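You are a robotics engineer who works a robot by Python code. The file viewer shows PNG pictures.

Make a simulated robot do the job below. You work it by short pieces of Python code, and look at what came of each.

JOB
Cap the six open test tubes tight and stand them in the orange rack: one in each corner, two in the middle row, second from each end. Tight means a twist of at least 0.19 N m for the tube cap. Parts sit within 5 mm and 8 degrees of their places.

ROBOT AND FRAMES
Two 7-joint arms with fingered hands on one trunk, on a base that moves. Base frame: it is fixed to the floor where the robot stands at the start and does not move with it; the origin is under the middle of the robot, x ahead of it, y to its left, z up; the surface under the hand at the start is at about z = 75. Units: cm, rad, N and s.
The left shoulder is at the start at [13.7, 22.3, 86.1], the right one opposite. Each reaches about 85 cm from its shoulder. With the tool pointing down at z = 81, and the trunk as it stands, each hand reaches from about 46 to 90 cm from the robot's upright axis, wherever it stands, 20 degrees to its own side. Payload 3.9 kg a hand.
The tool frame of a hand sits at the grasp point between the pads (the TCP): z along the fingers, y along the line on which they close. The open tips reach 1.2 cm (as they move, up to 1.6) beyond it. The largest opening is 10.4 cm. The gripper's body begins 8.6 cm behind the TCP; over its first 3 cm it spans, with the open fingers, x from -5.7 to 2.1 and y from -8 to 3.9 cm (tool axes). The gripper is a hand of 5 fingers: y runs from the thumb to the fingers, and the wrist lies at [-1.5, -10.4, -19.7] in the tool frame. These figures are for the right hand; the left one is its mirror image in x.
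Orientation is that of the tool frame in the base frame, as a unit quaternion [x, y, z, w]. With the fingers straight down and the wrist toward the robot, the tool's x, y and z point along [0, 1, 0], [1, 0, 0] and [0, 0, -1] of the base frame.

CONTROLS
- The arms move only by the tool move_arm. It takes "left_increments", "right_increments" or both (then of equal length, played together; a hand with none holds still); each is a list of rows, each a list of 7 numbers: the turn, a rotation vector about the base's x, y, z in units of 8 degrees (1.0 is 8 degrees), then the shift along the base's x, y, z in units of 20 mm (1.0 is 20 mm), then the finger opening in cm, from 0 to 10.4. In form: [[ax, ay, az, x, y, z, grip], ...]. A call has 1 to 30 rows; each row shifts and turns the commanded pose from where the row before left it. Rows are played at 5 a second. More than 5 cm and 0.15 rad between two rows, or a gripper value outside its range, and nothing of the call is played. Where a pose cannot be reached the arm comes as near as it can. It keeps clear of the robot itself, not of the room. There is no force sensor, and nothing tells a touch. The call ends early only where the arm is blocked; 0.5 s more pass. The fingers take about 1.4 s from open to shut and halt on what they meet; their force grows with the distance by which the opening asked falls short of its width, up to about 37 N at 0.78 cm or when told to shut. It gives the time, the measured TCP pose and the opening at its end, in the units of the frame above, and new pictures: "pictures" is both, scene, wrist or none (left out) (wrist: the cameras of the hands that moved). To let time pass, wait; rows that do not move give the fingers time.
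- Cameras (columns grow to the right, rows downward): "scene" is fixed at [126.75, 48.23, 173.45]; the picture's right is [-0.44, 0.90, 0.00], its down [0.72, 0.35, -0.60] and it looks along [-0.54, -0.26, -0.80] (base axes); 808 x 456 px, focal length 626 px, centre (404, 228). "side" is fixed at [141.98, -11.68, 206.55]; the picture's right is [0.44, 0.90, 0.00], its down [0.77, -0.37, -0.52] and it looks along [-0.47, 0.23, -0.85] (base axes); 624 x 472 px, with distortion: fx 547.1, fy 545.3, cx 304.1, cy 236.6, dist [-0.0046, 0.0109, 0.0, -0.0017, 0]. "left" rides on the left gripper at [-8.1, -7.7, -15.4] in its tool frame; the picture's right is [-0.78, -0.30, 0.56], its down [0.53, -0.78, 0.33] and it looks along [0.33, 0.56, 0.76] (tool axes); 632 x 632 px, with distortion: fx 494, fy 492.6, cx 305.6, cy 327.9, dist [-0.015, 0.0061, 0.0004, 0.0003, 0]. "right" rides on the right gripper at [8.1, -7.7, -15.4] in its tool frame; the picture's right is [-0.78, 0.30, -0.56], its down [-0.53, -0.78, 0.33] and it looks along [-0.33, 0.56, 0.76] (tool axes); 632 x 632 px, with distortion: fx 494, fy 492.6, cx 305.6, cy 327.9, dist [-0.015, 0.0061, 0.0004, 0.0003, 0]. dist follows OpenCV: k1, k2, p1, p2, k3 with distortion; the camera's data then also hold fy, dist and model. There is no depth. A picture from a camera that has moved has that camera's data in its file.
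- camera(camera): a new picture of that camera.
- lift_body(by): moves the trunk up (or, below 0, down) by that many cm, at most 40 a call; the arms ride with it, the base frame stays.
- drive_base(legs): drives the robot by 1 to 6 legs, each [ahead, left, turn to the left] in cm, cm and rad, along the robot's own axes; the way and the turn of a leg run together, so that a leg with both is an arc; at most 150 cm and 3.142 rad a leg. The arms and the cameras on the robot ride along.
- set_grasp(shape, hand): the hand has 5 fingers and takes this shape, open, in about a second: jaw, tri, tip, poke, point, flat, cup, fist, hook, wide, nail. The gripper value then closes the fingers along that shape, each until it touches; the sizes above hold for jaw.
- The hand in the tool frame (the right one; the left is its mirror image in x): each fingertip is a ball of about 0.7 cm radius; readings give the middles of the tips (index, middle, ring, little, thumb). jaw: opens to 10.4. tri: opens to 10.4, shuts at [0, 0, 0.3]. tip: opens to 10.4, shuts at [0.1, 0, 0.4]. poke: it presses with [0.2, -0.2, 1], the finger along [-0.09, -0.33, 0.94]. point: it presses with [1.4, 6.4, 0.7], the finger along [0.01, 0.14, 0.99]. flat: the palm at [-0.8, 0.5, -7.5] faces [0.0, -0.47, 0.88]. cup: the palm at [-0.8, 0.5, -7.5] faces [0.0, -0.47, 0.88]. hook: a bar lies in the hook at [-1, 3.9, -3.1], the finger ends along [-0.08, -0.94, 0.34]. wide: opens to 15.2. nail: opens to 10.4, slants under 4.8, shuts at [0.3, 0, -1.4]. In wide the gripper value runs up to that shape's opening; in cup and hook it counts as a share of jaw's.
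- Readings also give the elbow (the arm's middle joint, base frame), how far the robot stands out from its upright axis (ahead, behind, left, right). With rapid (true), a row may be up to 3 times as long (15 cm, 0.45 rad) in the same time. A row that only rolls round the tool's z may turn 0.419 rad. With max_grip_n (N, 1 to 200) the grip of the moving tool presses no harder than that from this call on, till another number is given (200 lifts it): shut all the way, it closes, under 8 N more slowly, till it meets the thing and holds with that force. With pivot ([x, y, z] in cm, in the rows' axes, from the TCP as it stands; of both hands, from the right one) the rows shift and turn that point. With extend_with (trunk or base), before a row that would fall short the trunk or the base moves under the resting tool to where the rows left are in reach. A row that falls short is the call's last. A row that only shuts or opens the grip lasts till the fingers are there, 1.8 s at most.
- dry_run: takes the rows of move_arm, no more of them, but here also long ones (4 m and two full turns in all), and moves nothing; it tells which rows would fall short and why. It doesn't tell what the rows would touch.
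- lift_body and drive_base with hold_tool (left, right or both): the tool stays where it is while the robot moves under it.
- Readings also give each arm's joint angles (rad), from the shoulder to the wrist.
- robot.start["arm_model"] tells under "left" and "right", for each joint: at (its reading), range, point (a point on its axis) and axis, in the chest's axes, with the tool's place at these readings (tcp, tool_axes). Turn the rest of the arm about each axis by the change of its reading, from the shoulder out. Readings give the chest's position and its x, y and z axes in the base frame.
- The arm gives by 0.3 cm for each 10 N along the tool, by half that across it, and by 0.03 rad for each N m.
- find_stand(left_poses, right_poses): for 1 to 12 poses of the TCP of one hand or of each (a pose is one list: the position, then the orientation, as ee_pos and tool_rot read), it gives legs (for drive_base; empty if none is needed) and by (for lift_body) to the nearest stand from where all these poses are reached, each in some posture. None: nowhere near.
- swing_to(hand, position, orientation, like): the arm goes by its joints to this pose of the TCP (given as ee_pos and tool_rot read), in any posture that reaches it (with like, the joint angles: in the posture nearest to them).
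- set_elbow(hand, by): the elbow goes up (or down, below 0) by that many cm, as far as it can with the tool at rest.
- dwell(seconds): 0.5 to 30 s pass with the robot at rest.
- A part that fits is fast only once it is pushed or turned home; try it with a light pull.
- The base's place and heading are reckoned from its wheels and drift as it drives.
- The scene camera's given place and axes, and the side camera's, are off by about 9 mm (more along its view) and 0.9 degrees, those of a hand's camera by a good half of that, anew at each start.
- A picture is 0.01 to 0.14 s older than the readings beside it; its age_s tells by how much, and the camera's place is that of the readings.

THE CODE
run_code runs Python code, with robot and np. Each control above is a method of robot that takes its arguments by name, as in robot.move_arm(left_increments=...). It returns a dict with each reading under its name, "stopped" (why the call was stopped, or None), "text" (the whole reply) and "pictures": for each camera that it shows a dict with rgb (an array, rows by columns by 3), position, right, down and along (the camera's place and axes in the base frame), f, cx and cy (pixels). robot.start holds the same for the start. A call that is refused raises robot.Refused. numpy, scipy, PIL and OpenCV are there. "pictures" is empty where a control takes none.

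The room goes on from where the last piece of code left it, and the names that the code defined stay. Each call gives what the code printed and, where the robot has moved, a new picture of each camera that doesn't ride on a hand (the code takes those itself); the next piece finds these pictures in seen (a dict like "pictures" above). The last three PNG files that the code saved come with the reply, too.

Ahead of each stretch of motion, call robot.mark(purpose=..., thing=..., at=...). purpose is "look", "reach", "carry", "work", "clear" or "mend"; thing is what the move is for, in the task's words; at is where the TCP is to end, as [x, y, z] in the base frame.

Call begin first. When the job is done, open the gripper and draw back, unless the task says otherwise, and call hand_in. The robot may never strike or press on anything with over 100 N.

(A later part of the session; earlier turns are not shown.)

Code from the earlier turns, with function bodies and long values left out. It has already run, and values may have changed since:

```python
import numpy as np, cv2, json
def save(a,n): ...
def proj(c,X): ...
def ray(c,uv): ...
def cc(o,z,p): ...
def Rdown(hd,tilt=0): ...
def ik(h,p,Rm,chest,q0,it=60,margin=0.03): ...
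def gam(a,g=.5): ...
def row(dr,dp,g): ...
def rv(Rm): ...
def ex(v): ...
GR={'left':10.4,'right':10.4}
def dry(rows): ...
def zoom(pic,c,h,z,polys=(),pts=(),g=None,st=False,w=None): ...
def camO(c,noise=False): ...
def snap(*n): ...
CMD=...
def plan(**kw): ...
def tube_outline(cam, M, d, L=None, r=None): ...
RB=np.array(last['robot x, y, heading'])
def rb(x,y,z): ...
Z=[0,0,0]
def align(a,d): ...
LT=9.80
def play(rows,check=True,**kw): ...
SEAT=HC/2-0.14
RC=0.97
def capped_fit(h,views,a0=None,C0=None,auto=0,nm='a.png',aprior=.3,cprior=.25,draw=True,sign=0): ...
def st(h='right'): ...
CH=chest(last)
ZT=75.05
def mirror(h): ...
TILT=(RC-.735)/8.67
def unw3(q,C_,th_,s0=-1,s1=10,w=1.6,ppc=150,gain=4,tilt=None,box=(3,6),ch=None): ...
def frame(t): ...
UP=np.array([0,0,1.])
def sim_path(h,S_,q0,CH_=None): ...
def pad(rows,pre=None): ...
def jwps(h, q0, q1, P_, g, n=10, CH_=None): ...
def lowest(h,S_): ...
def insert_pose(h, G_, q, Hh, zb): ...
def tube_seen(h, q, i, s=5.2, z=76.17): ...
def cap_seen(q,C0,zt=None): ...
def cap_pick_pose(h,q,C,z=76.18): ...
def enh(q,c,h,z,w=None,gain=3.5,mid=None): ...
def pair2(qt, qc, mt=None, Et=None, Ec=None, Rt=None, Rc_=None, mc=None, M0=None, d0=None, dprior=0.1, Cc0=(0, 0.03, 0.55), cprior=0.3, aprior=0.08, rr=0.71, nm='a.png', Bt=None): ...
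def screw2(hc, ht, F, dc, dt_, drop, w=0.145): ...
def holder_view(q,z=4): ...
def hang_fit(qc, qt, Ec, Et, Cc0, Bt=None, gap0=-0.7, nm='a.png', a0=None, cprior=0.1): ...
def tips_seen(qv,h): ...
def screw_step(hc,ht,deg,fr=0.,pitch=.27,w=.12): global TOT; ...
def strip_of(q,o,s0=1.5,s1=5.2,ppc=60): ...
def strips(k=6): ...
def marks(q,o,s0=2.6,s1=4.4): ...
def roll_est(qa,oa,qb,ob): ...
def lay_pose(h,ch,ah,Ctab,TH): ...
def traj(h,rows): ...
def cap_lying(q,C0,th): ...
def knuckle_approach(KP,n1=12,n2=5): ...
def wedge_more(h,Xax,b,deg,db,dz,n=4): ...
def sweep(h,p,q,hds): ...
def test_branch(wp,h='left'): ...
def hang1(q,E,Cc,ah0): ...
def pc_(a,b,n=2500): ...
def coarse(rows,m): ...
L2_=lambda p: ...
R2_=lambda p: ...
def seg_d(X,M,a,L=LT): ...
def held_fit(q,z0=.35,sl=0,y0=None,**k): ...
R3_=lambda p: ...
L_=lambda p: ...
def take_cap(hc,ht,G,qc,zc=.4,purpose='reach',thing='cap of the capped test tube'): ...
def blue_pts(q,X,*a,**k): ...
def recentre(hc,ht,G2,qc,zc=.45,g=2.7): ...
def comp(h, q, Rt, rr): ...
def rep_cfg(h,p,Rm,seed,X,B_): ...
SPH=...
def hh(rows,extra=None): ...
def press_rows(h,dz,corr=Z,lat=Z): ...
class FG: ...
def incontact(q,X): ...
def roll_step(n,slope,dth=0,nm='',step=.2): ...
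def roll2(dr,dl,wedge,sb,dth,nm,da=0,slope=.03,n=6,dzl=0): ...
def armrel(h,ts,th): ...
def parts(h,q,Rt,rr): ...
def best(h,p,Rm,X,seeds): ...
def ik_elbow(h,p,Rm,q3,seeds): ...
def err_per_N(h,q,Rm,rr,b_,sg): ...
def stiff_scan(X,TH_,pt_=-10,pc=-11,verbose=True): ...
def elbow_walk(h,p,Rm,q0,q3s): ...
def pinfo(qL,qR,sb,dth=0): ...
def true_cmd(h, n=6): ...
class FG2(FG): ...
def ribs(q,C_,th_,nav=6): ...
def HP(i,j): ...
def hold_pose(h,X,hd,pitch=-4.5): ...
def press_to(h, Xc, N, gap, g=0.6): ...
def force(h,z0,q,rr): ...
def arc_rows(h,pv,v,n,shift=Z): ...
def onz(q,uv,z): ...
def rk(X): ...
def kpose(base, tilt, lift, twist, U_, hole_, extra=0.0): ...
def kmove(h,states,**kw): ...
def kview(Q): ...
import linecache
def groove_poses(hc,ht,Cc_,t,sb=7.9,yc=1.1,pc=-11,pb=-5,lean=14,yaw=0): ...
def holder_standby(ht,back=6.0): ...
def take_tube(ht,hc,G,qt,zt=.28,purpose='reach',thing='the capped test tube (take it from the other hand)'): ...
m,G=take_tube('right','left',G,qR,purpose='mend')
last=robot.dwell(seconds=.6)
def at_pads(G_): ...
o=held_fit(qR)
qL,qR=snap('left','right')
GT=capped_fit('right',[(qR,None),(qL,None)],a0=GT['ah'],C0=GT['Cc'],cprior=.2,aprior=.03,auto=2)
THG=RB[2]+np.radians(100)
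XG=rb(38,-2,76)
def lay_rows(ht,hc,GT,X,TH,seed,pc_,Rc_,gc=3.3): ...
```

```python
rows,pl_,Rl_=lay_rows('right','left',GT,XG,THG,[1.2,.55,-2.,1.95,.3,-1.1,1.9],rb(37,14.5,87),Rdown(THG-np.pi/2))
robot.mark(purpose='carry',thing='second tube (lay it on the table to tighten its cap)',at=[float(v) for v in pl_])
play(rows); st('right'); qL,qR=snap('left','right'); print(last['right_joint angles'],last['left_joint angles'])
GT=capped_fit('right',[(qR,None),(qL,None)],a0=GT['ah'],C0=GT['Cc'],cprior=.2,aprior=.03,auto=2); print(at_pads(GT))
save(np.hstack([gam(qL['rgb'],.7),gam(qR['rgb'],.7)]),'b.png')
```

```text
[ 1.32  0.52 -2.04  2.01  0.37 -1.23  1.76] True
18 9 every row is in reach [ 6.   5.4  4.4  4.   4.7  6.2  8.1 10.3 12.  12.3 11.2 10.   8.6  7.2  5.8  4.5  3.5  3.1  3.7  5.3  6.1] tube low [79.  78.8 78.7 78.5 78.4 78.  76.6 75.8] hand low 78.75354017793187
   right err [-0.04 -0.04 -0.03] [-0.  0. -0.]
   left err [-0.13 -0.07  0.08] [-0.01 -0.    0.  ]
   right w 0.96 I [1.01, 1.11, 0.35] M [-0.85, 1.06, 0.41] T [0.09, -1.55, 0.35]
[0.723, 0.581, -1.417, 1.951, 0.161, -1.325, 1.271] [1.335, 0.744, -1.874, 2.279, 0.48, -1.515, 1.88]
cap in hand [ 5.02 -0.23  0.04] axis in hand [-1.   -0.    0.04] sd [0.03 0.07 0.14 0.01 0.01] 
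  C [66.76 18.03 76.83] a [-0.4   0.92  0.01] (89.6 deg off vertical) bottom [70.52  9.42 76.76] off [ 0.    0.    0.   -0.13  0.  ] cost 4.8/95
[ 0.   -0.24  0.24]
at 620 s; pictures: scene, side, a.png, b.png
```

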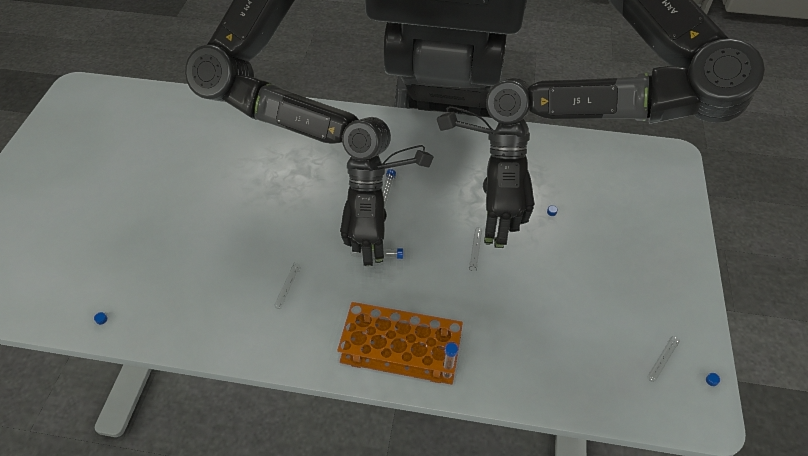

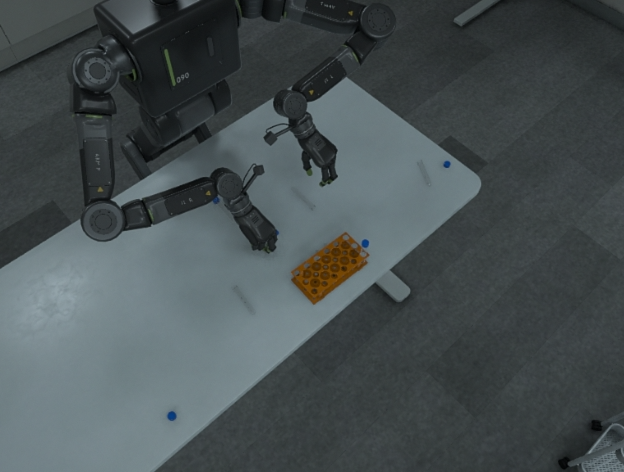

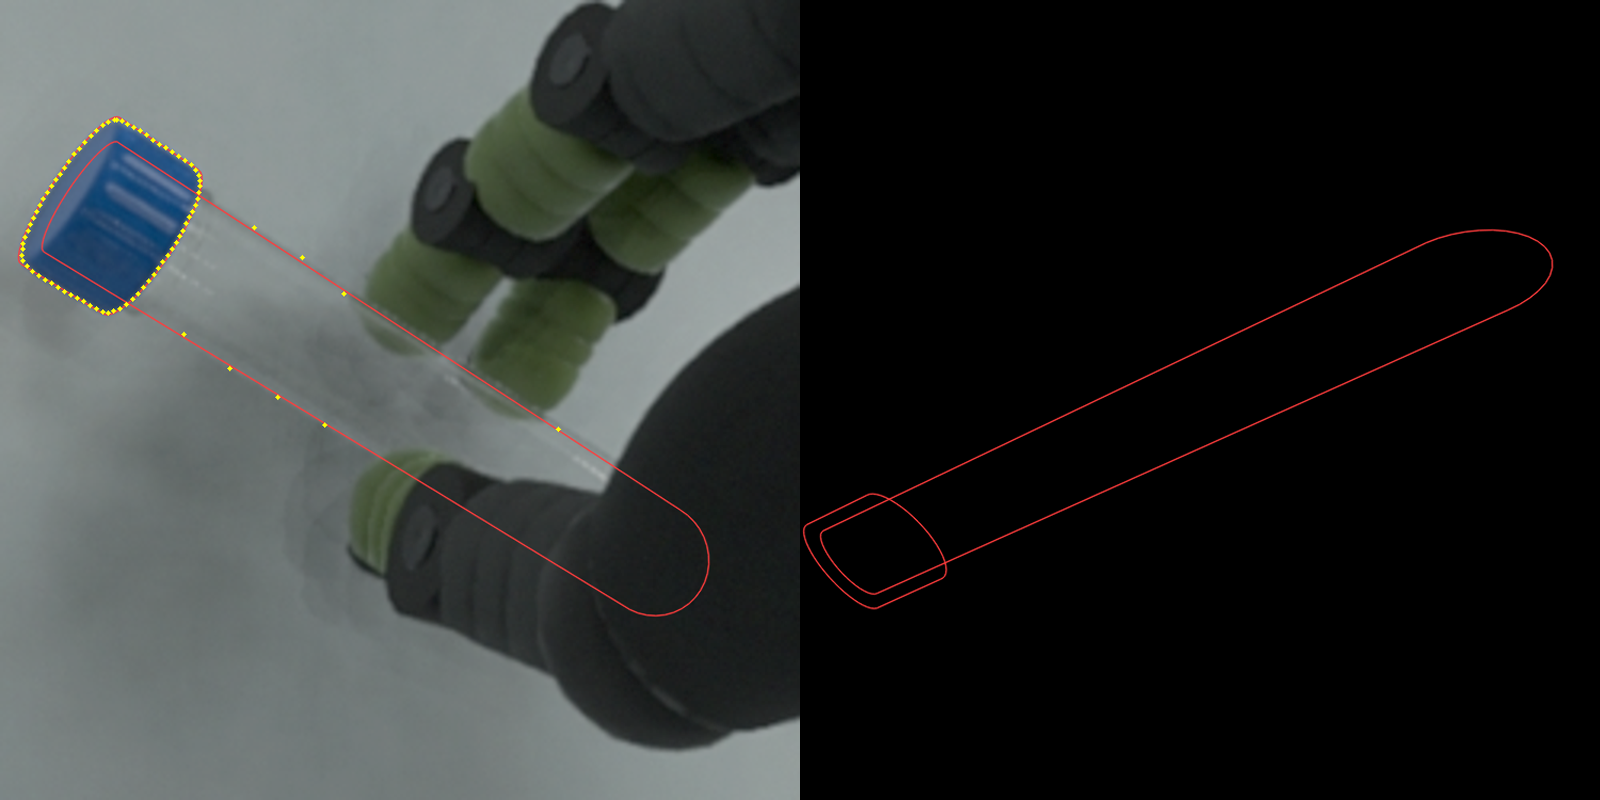

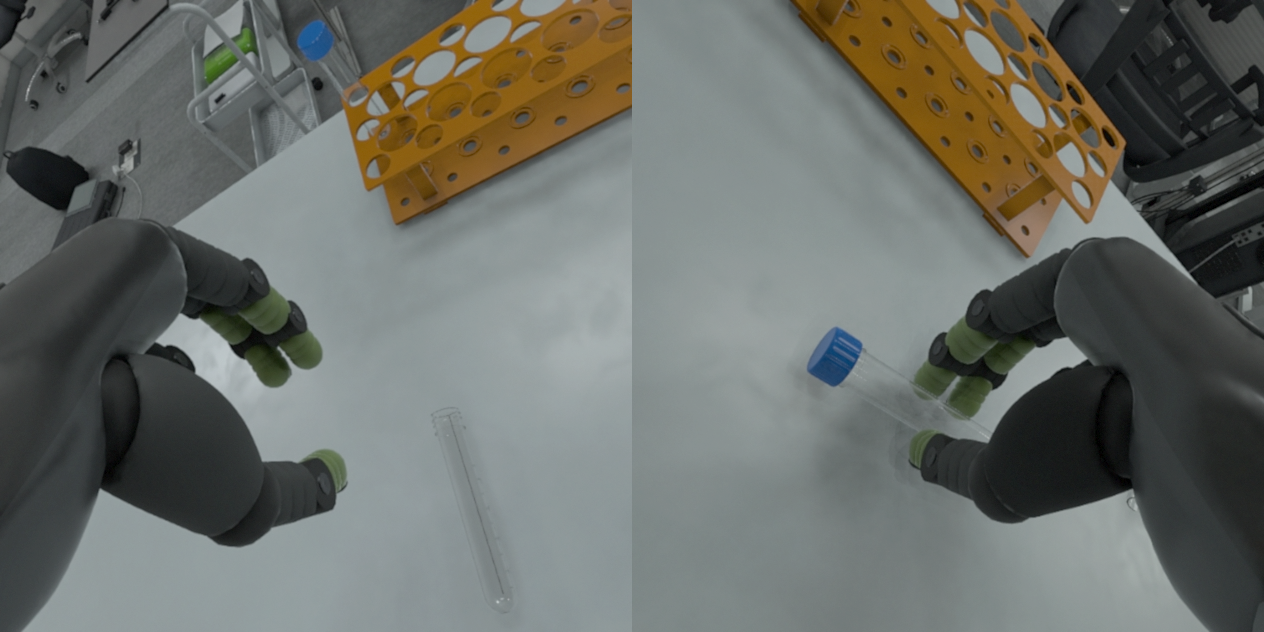

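```python
play({'right':[row(Z,-UP*.64*f,0) for f in(.45,.35,.2)]},free=False)
robot.mark(purpose='clear',thing='let go of the second tube on the table',at=[float(v) for v in CMD['right'][0]+UP*3])
play({'right':[row(Z,Z,g) for g in(1.2,2.0,3.2)]},free=False); play({'right':[row(Z,UP*z,3.2) for z in(.6,1.2,1.4)]})
qR=snap('right'); thT=np.arctan2(GT['a'][1],GT['a'][0]); CT=cap_lying(qR,np.r_[GT['C'][:2],76.09],thT); print(CT,np.degrees(thT))
save(unw3(qR,CT,thT,gain=3),'b.png')
```

```text
right err [-0.02  0.07 -0.01] [-0. -0. -0.]
   right err [-0.02  0.07  0.  ] [-0. -0. -0.]
   right err [-0.07  0.01 -0.15] [-0. -0. -0.]
[66.58 17.95 76.09] 113.61881917807217
at 624 s; pictures: scene, side, b.png
```

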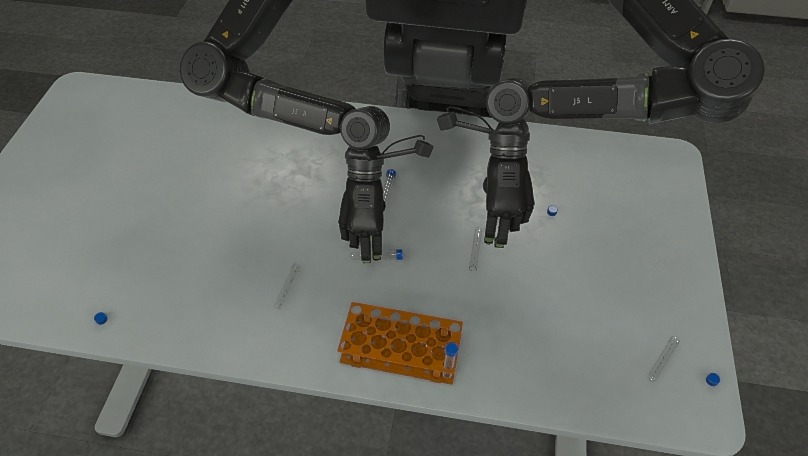

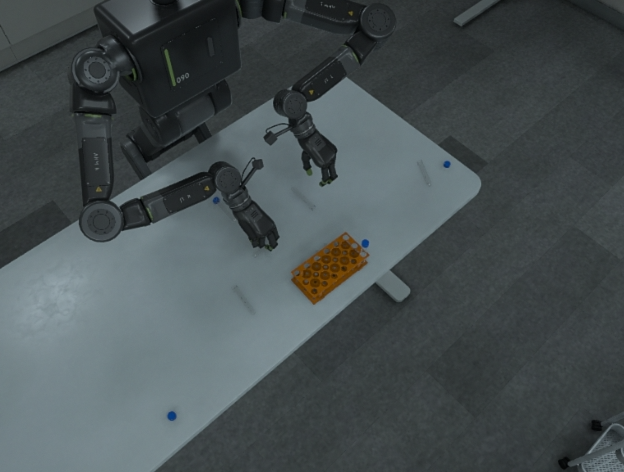

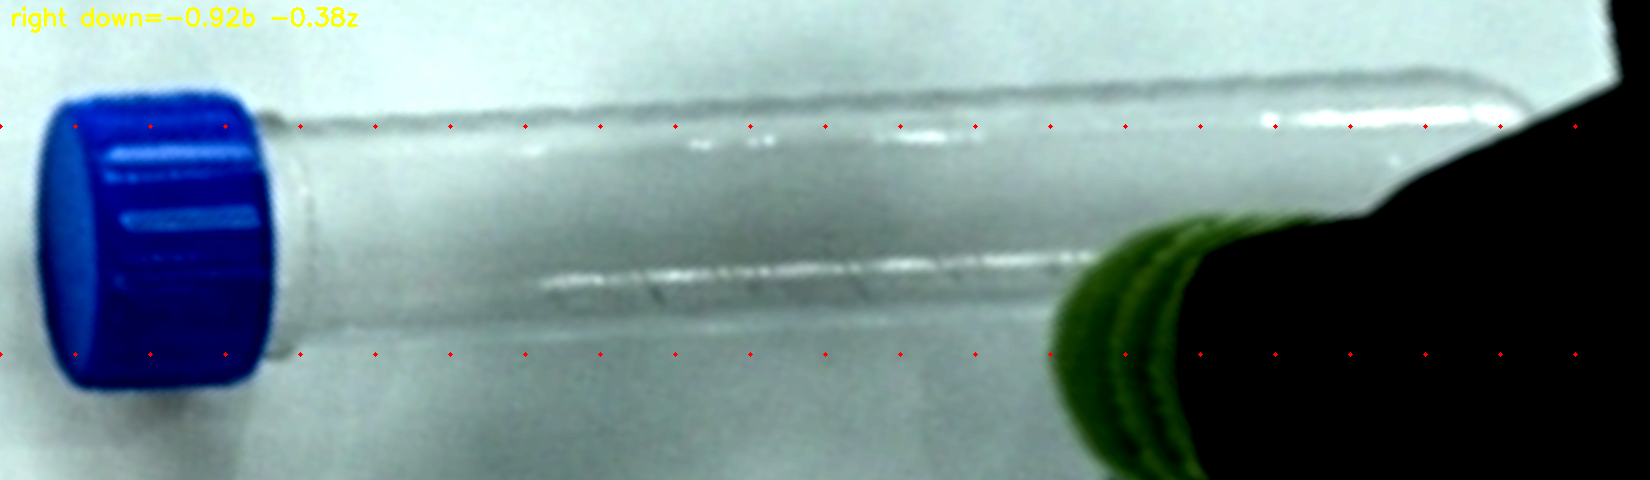

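```python
thT+=np.radians(2.8); aT,bT,BT=frame(thT)
print({k:v.shape for k,v in SPH.items()}); print(SPH['tri'])
last=robot.set_grasp(shape='hook',hand='right'); GR['right']=10.4
last=robot.set_grasp(shape='hook',hand='left'); GR['left']=10.4
print(last['right_fingertips'])
KPg=groove_poses('left','right',CT,thT,yaw=3)
print(KPg)
```

```text
{'tri': (15, 4)}
[[  0.   -2.4   0.3   0.8]
 [  0.9   2.3   0.4   0.8]
 [ -0.9   2.3   0.4   0.8]
 [  0.   -3.6  -2.    1.1]
 [  0.    3.6  -2.    1.7]
 [  0.   -4.4  -5.    1.5]
 [  0.    3.6  -5.    1.9]
 [ -3.2   1.5  -4.    2. ]
 [ -4.3   1.3  -5.    1.6]
 [ -1.5   0.   -8.5   4. ]
 [ -1.5  -3.  -12.    4.2]
 [ -1.5  -7.  -16.    4. ]
 [ -1.5 -10.4 -19.7   5. ]
 [  8.1  -7.7 -15.4   2.6]
 [  4.5  -7.7 -15.4   1.5]]
[[0.81, 3.36, -1.56], [-1.05, 3.72, -1.04], [-2.85, 3.1, -1.53], [-4.71, 2.12, -3.01], [4.95, 4.86, -4.23]]
{'right': (array([72.18,  8.53, 73.64]), array([[-0.85, -0.51,  0.17],
       [-0.48,  0.86,  0.19],
       [-0.24,  0.08, -0.97]])), 'left': (array([65.61, 18.54, 74.04]), array([[-0.44,  0.89,  0.14],
       [ 0.89,  0.42,  0.15],
       [ 0.07,  0.19, -0.98]]))}
at 627 s; pictures: scene, side
```

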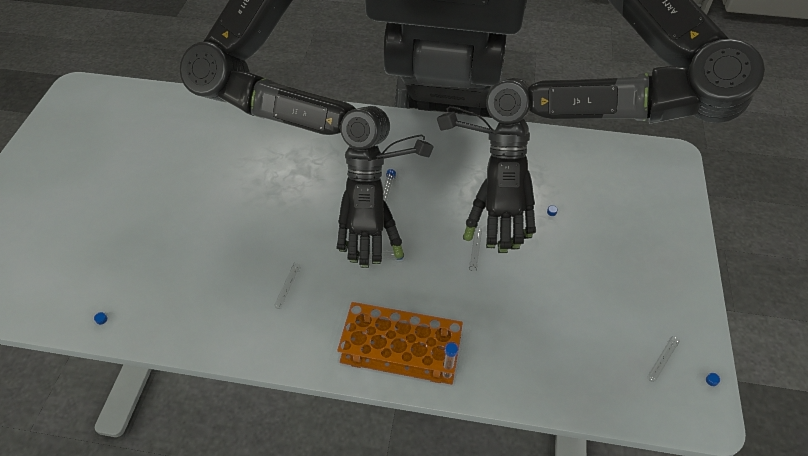

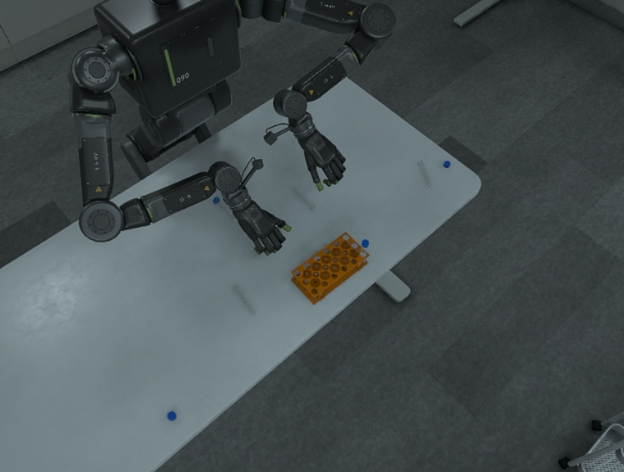

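```python
SPH['hook']=np.array([[.75,3.3,-3.4,.85],[-1.05,3.3,-3.1,.85],[-2.8,3.2,-3.4,.85],[-4.4,2.6,-4.5,.85],[.75,.6,-3.9,.8],[-1.05,.6,-3.7,.8],[-2.8,.5,-4,.8],[-4.4,.3,-5,.8],[0,2.4,-6,1.7],[-3.3,2.2,-6,1.7],
  [4.95,4.86,-4.23,.8],[4.6,2.7,-6,1.],[3.5,.5,-8.3,1.3],[1.5,-2,-11,2.2]]+SPH['tri'][9:].tolist())
def hk(rows):
    s0=SPH['tri']; SPH['tri']=SPH['hook']
    try: o=hh(rows)
    finally: SPH['tri']=s0
    return o
def lows(h,p,Rm): S_=SPH['hook']; return np.round((p+(S_[:,:3]*mirror(h))@Rm.T)[:,2]-S_[:,3]-ZT,1)
for h in KPg: print(h,lows(h,*KPg[h]))
def groove_approach(KPg,hc,ht,seedb,gap=.6):
    pb,Rb=KPg[ht]; pc_,Rc_=KPg[hc]; p,Rm=CMD[ht]
    rows,S=plan(v=3.0,smooth=1.5,**{ht:[(np.r_[(p[:2]+pb[:2])/2,pb[2]+4.8],ex(rv(Rb@Rm.T)*.5)@Rm,.6),(pb+UP*3,Rb,.6),(pb+UP*gap,Rb,.6)],hc:[(np.r_[CMD[hc][0][:2]*.8+pc_[:2]*.2,CMD[hc][0][2]*.6+(pc_[2]+3.5)*.4],Rc_,.6),(pc_+UP*3.5,Rc_,.6),(pc_+UP*gap,Rc_,.6)]})
    for h in rows: rows[h]=[r[:6]+[max(.6,10.4-2.5*(i+1))] for i,r in enumerate(rows[h])]
    print(len(rows[ht]),dry(rows),hk(rows)); print(np.round(sim_path(ht,S[ht],last[ht+'_joint angles'])[-1],2),np.round(sim_path(hc,S[hc],last[hc+'_joint angles'])[-1],2)); return rows
rows=groove_approach(KPg,'left','right',None)
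```

```text
right [ 1.1  1.3  2.   3.4  1.4  1.7  2.4  3.7  2.9  3.7  1.1  2.5  4.5  6.5  3.2  6.1  9.8 12.1  8.3 10.2]
left [ 2.   1.9  2.3  3.3  2.1  2.   2.4  3.4  3.6  3.8  2.9  4.1  5.7  7.1  3.4  6.1  9.4 11.4  9.4 10.8]
15 every row is in reach [3.9 3.3 2.2 1.4 1.3 1.7 2.2 2.8 3.3 3.8 4.1 3.2 2.4 2.  2.1 2.2]
[ 1.54  0.55 -2.52  1.52  0.22  0.39  0.55  1.  ] [ 1.02  0.11 -1.98  1.7   0.2  -1.7   2.06  1.  ]
at 627 s; pictures: scene, side
```

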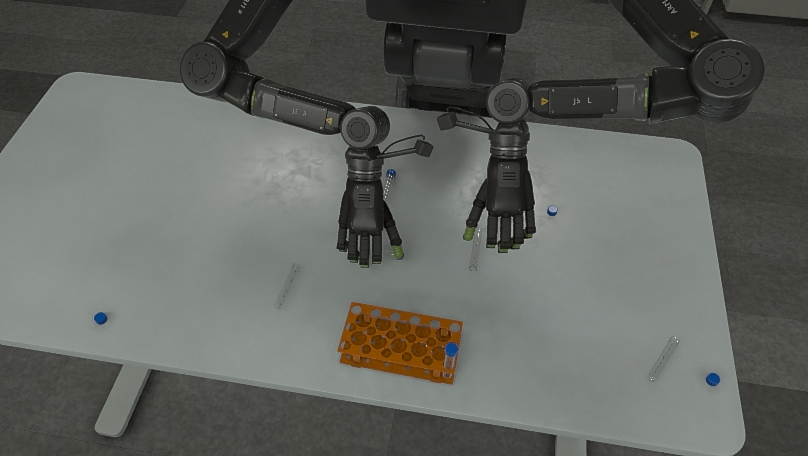

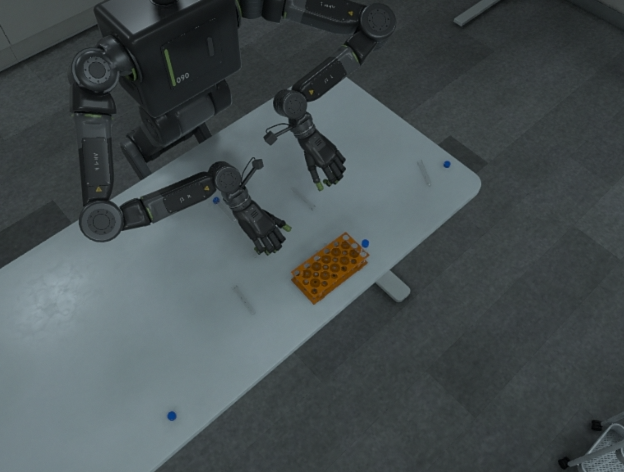

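```python
rows=pad(rows,{'left':3}); print(hk(rows))
robot.mark(purpose='reach',thing='second tube (knuckle groove on its end, knuckle on its cap)',at=[float(v) for v in KPg['right'][0]+UP*.6])
play(rows,free=False,max_grip_n=200); st('right'); st('left')
qL,qR,qs,qd=snap('left','right','scene','side'); print(last['right_joint angles'],last['left_joint angles'])
def kdraw(q,hs=('left','right')):
    cam=camO(q); pl=[tube_outline(cam,CT+aT*SEAT,np.r_[aT[:2],TILT],L=LT)[0]]
    for h,qq in(('left',qL),('right',qR)):
        p,Rm=qq['tool']
        for x,z in((.75,-2.62),(-1.05,-2.28),(-2.8,-2.62)): pl.append(proj(cam,p+(np.array([[x,.5,z-.68],[x,3.25,z]])*mirror(h))@Rm.T))
    return pl
save(np.hstack([cv2.resize(gam(q['rgb'],.6),None,fx=1.5,fy=1.5,interpolation=cv2.INTER_CUBIC) for q in(qL,qR)]),'a.png')
Xb=np.r_[(CT-aT*7.9)[:2],76.2]
save(np.hstack([zoom(q,proj(camO(q),Xb)[0],90,5,kdraw(q),g=.55) for q in(qL,qR)]),'b.png')
```

```text
[3.9 4.6 6.  7.7 8.3 7.7 7.3 7.4 7.9 8.4 8.4 7.8 6.8 5.7 4.5 3.2 2.5 2.3 2.2]
   right err [ 0.07 -0.03 -0.  ] [ 0. -0. -0.]
   left err [ 0.1  -0.18 -0.09] [-0.  0.  0.]
   right w 0.23 I [0.68, 0.2, -5.16] M [-1.03, 0.2, -4.85] T [4.95, 4.86, -4.23]
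   left w 0.24 I [-0.77, 0.13, -5.19] M [1.03, 0.18, -4.97] T [-4.94, 4.72, -4.1]
[1.527, 0.564, -2.508, 1.529, 0.194, 0.377, 0.555] [1.018, 0.096, -1.981, 1.686, 0.204, -1.7, 2.061]
at 632 s; pictures: scene, side, a.png, b.png
```

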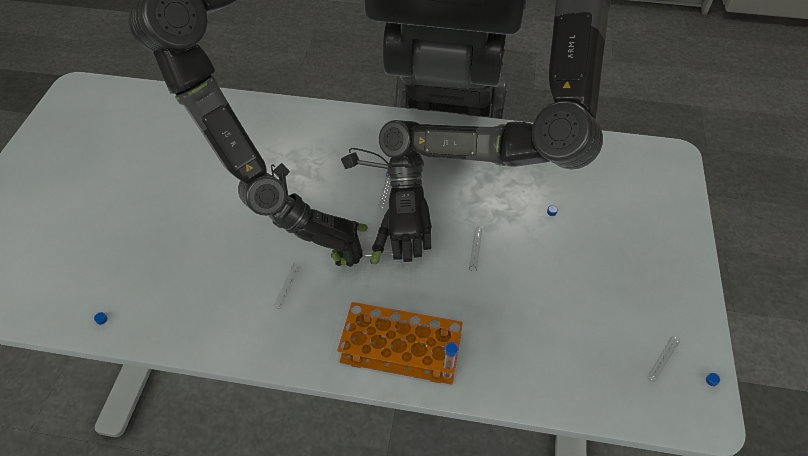

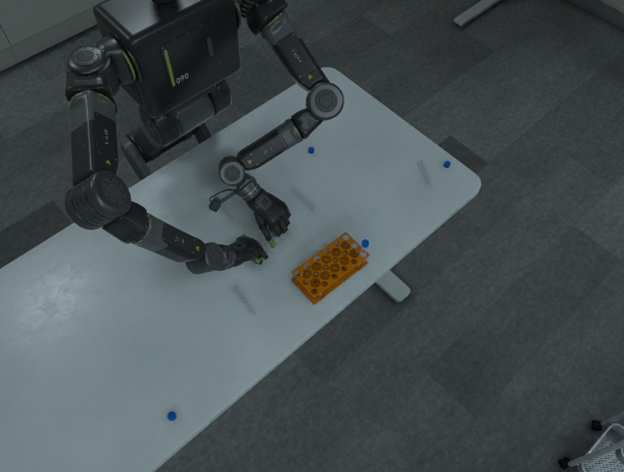

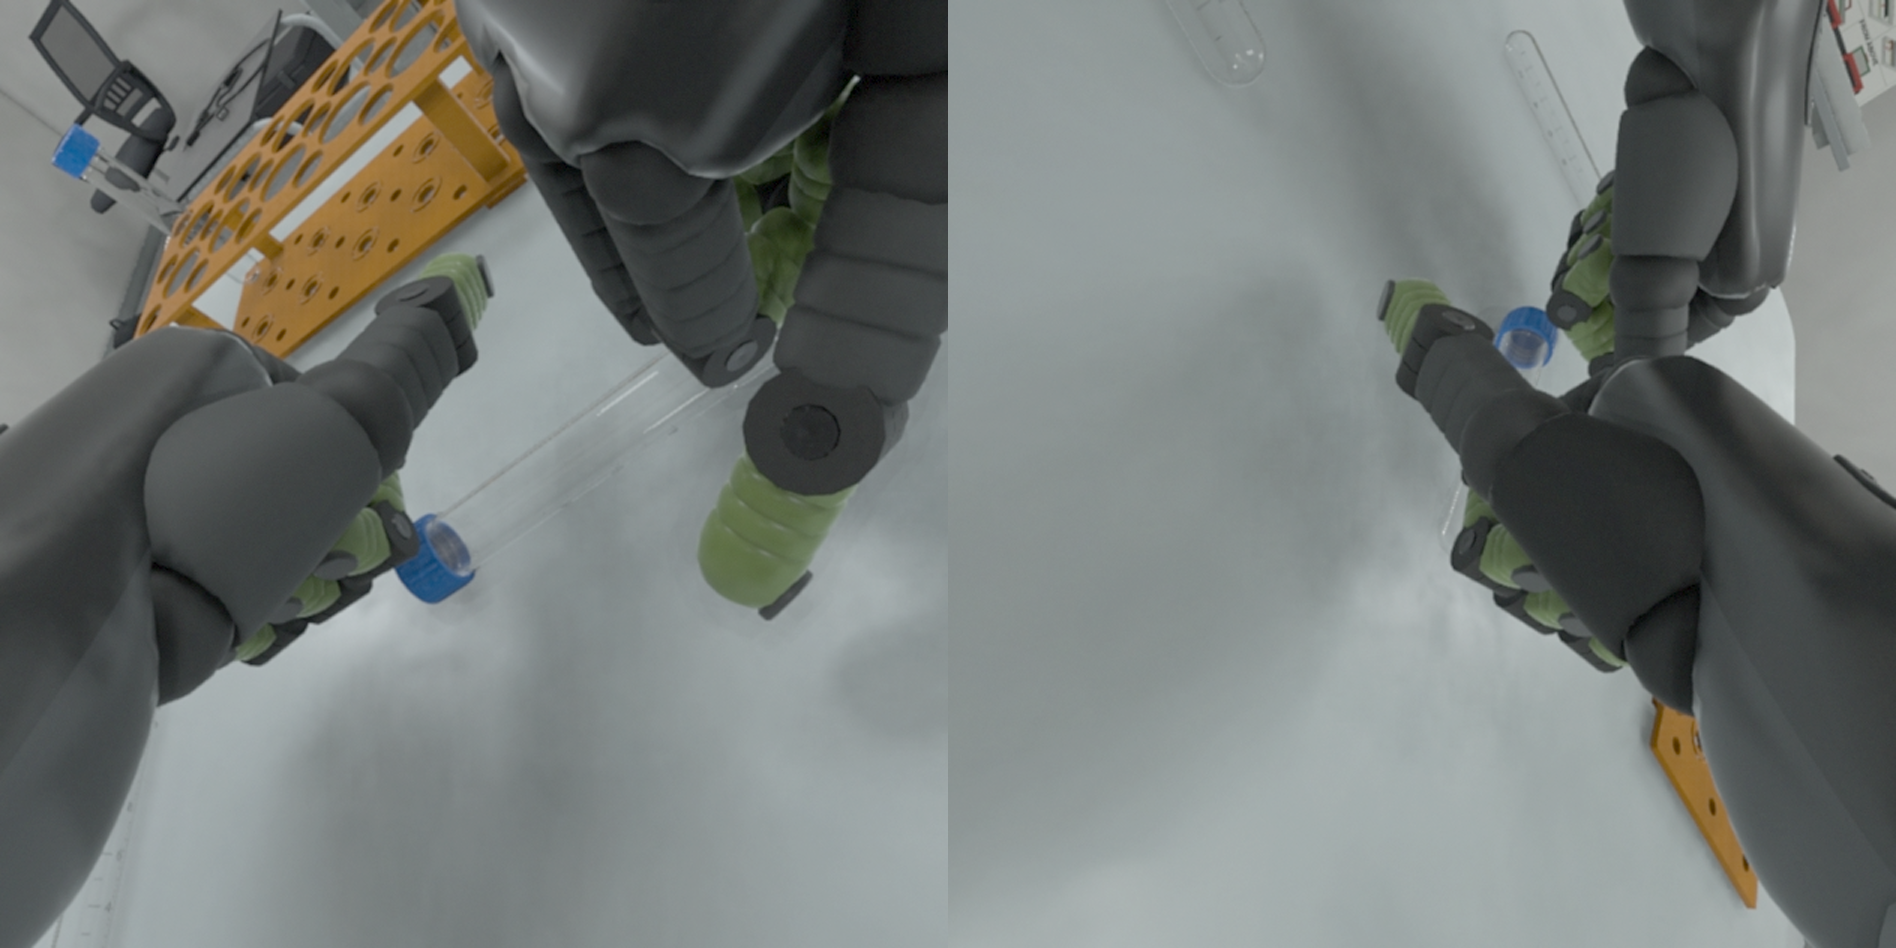

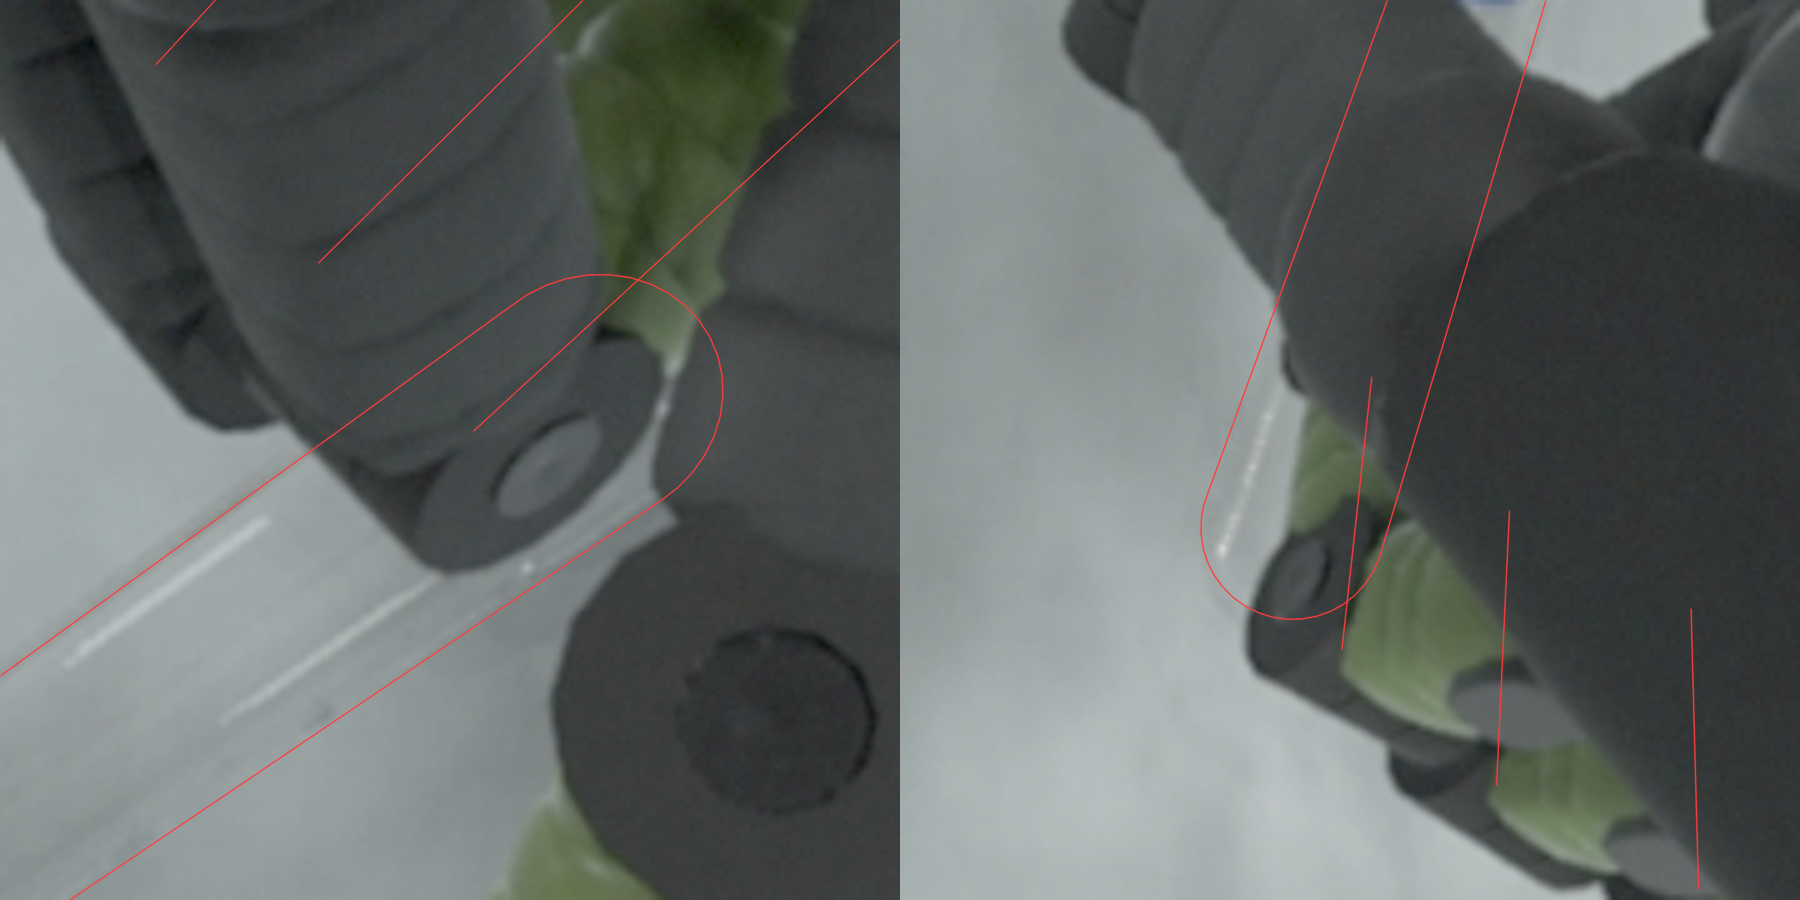

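```python
import inspect
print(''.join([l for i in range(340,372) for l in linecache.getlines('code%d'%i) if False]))
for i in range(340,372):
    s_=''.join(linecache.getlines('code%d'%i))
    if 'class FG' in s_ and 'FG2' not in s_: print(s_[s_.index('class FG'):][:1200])
Xc=np.r_[CT[:2],77.03]; Xb=np.r_[(CT-aT*7.9)[:2],76.45]
FC=FG2('left',qL,[qs,qd],Xc,thT); FB=FG2('right',qR,[qs,qd],Xb,thT)
def dvec(h,X,F_,dz=0):
    p,Rm=CMD[h]; r_=X-(p-UP*dz); e=comp(h,last[h+'_joint angles'],Rm,r_)@F_; return -(e[:3]/10+np.cross(e[3:]/1e3,r_))
DC=np.array([dvec('left',Xc,e,.6) for e in BT]).T; DB=np.array([dvec('right',Xb,e,.6) for e in BT]).T
print(np.round(BT@DC*10,2),np.round(BT@DB*10,2))
t,d=ray(camO(qL),np.array(cc(np.round(proj(camO(qL),Xb*0+np.r_[(CT-aT*7.9)[:2],76.2])[0])-90,5,(548,465)))); p_,R_=qR['tool']; t=R_.T@(t-p_); d=R_.T@d; print('PIP disc',t+d*(1.45-t[0])/d[0],d)
robot.mark(purpose='work',thing='tube cap (press the tube and the cap onto the table)',at=[float(v) for v in KPg['right'][0]])
rows={h:[row(Z,-UP*.33,.6),row(Z,-UP*.3,.6),row(Z,D[:,2]*7,.6),row(Z,D[:,2]*5,.6)] for h,D in(('left',DC),('right',DB))}
play(rows,free=False); st('right'); st('left')
def look(nm):
    global qL,qR,qs,qd
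    qL,qR,qs,qd=snap('left','right','scene','side'); FC(qL,[qs,qd],nm+' cap hand'); FB(qR,[qs,qd],nm+' brake')
look('light')
for h,q in(('left',qL),('right',qR)): print(h,'vs planned contact',np.round(BT@(q['tool'][0]-KPg[h][0]),2))
save(np.hstack([zoom(qL,proj(camO(qL),Xb)[0],90,5,kdraw(qL)[:1],g=.55),zoom(qL,proj(camO(qL),Xc)[0],90,5,g=.55)]),'b.png')
```

```text
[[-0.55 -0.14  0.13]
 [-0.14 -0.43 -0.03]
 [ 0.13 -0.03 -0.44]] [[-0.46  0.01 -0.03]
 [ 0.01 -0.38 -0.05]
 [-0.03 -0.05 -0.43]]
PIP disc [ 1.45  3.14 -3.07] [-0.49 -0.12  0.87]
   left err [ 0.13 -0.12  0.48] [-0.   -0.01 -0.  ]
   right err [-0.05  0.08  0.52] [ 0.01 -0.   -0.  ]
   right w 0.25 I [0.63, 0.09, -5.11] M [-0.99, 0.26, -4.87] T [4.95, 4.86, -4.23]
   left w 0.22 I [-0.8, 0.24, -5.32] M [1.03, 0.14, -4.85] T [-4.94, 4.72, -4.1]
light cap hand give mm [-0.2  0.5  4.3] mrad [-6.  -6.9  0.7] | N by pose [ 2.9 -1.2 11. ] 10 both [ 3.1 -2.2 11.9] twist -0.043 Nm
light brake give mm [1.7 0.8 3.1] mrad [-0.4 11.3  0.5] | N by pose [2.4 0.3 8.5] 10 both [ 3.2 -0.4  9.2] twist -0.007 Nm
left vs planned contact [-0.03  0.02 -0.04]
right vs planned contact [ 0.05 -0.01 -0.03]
at 633 s; pictures: scene, side, b.png
```

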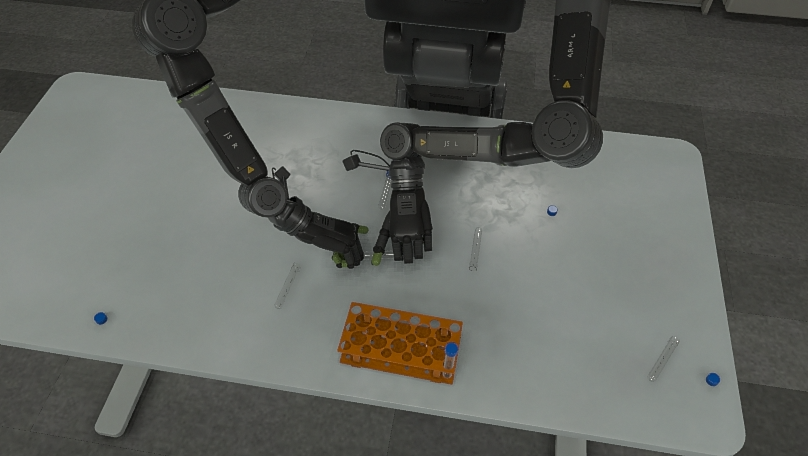

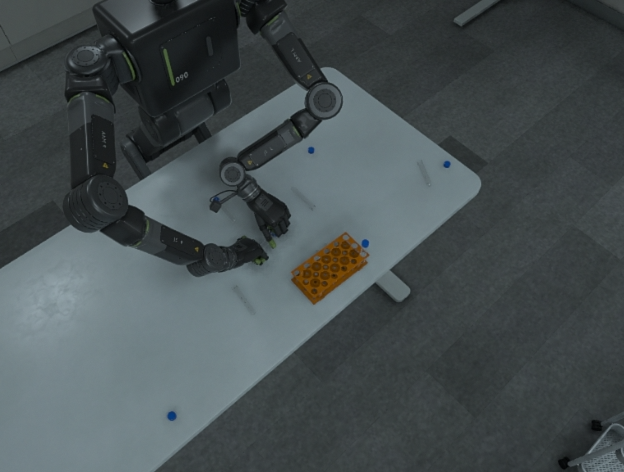

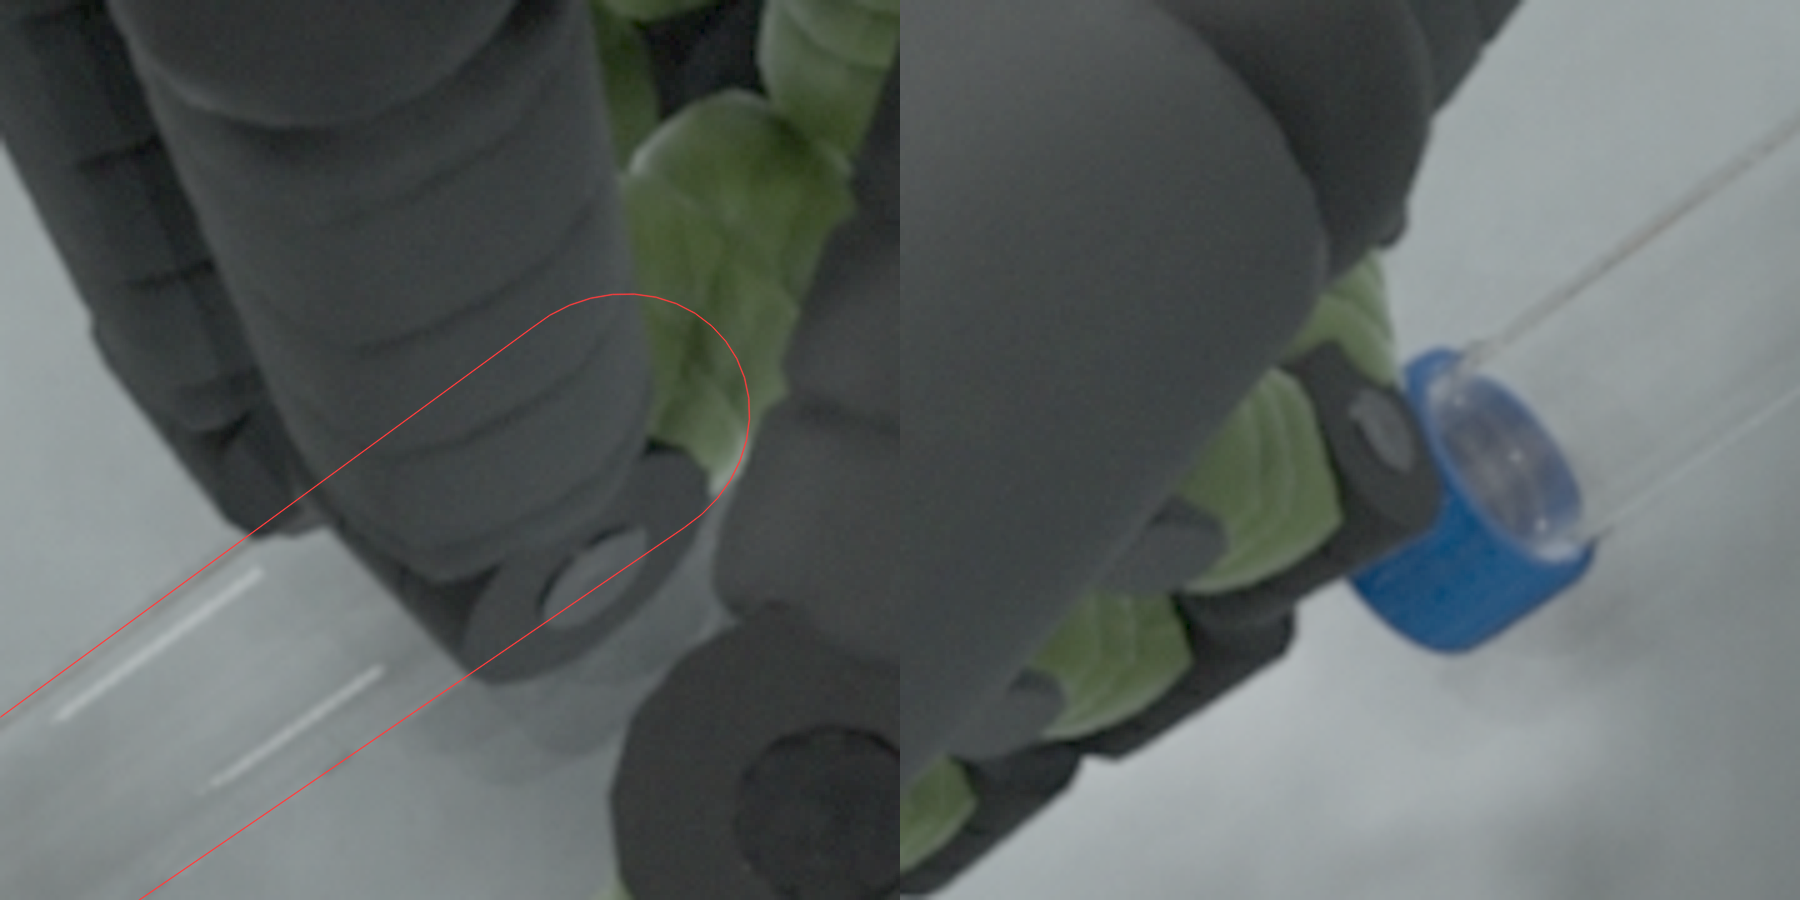

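```python
fs=(.18,.26,.26,.2,.1)
rows={'left':[row(Z,DC@np.array([-1.5,0,33])*f,.6) for f in fs],'right':[row(Z,DB@np.array([-1.5,0,42])*f,.6) for f in fs]}
play(rows,free=False); print(last['stopped']); st('right'); st('left'); look('pressed')
for h,q in(('left',qL),('right',qR)): print(h,'vs planned contact',np.round(BT@(q['tool'][0]-KPg[h][0]),2))
def kpic(nm='b.png'): save(np.hstack([zoom(qL,proj(camO(qL),Xb)[0],90,5,g=.55),zoom(qL,proj(camO(qL),Xc)[0],90,5,g=.55)]),nm)
kpic(); QT=[qL]; save(unw3(qL,CT,thT,gain=3),'a.png')
```

```text
left err [ 0.34 -0.72  1.85] [-0.01 -0.03 -0.  ]
   right err [-0.03  0.48  2.15] [0.04 0.01 0.  ]
None
   right w 0.16 I [0.69, 0.23, -5.25] M [-0.97, 0.11, -5.04] T [4.95, 4.86, -4.23]
   left w 0.22 I [-0.82, 0.17, -5.47] M [1.03, 0.14, -4.85] T [-4.94, 4.72, -4.1]
pressed cap hand give mm [-5.7  2.7 17. ] mrad [-22.  -21.4  -0.7] | N by pose [-0.1  2.1 38.9] 10 both [ 1.9 -3.  42.1] twist -0.059 Nm
pressed brake give mm [ 4.2  3.8 18.7] mrad [-0.8 42.2 -0.1] | N by pose [ 4.8  2.5 42.1] 10 both [ 6.3 -2.6 44.1] twist -0.051 Nm
left vs planned contact [-0.1  -0.04 -0.2 ]
right vs planned contact [ 0.31 -0.06 -0.16]
at 634 s; pictures: scene, side, b.png, a.png
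```

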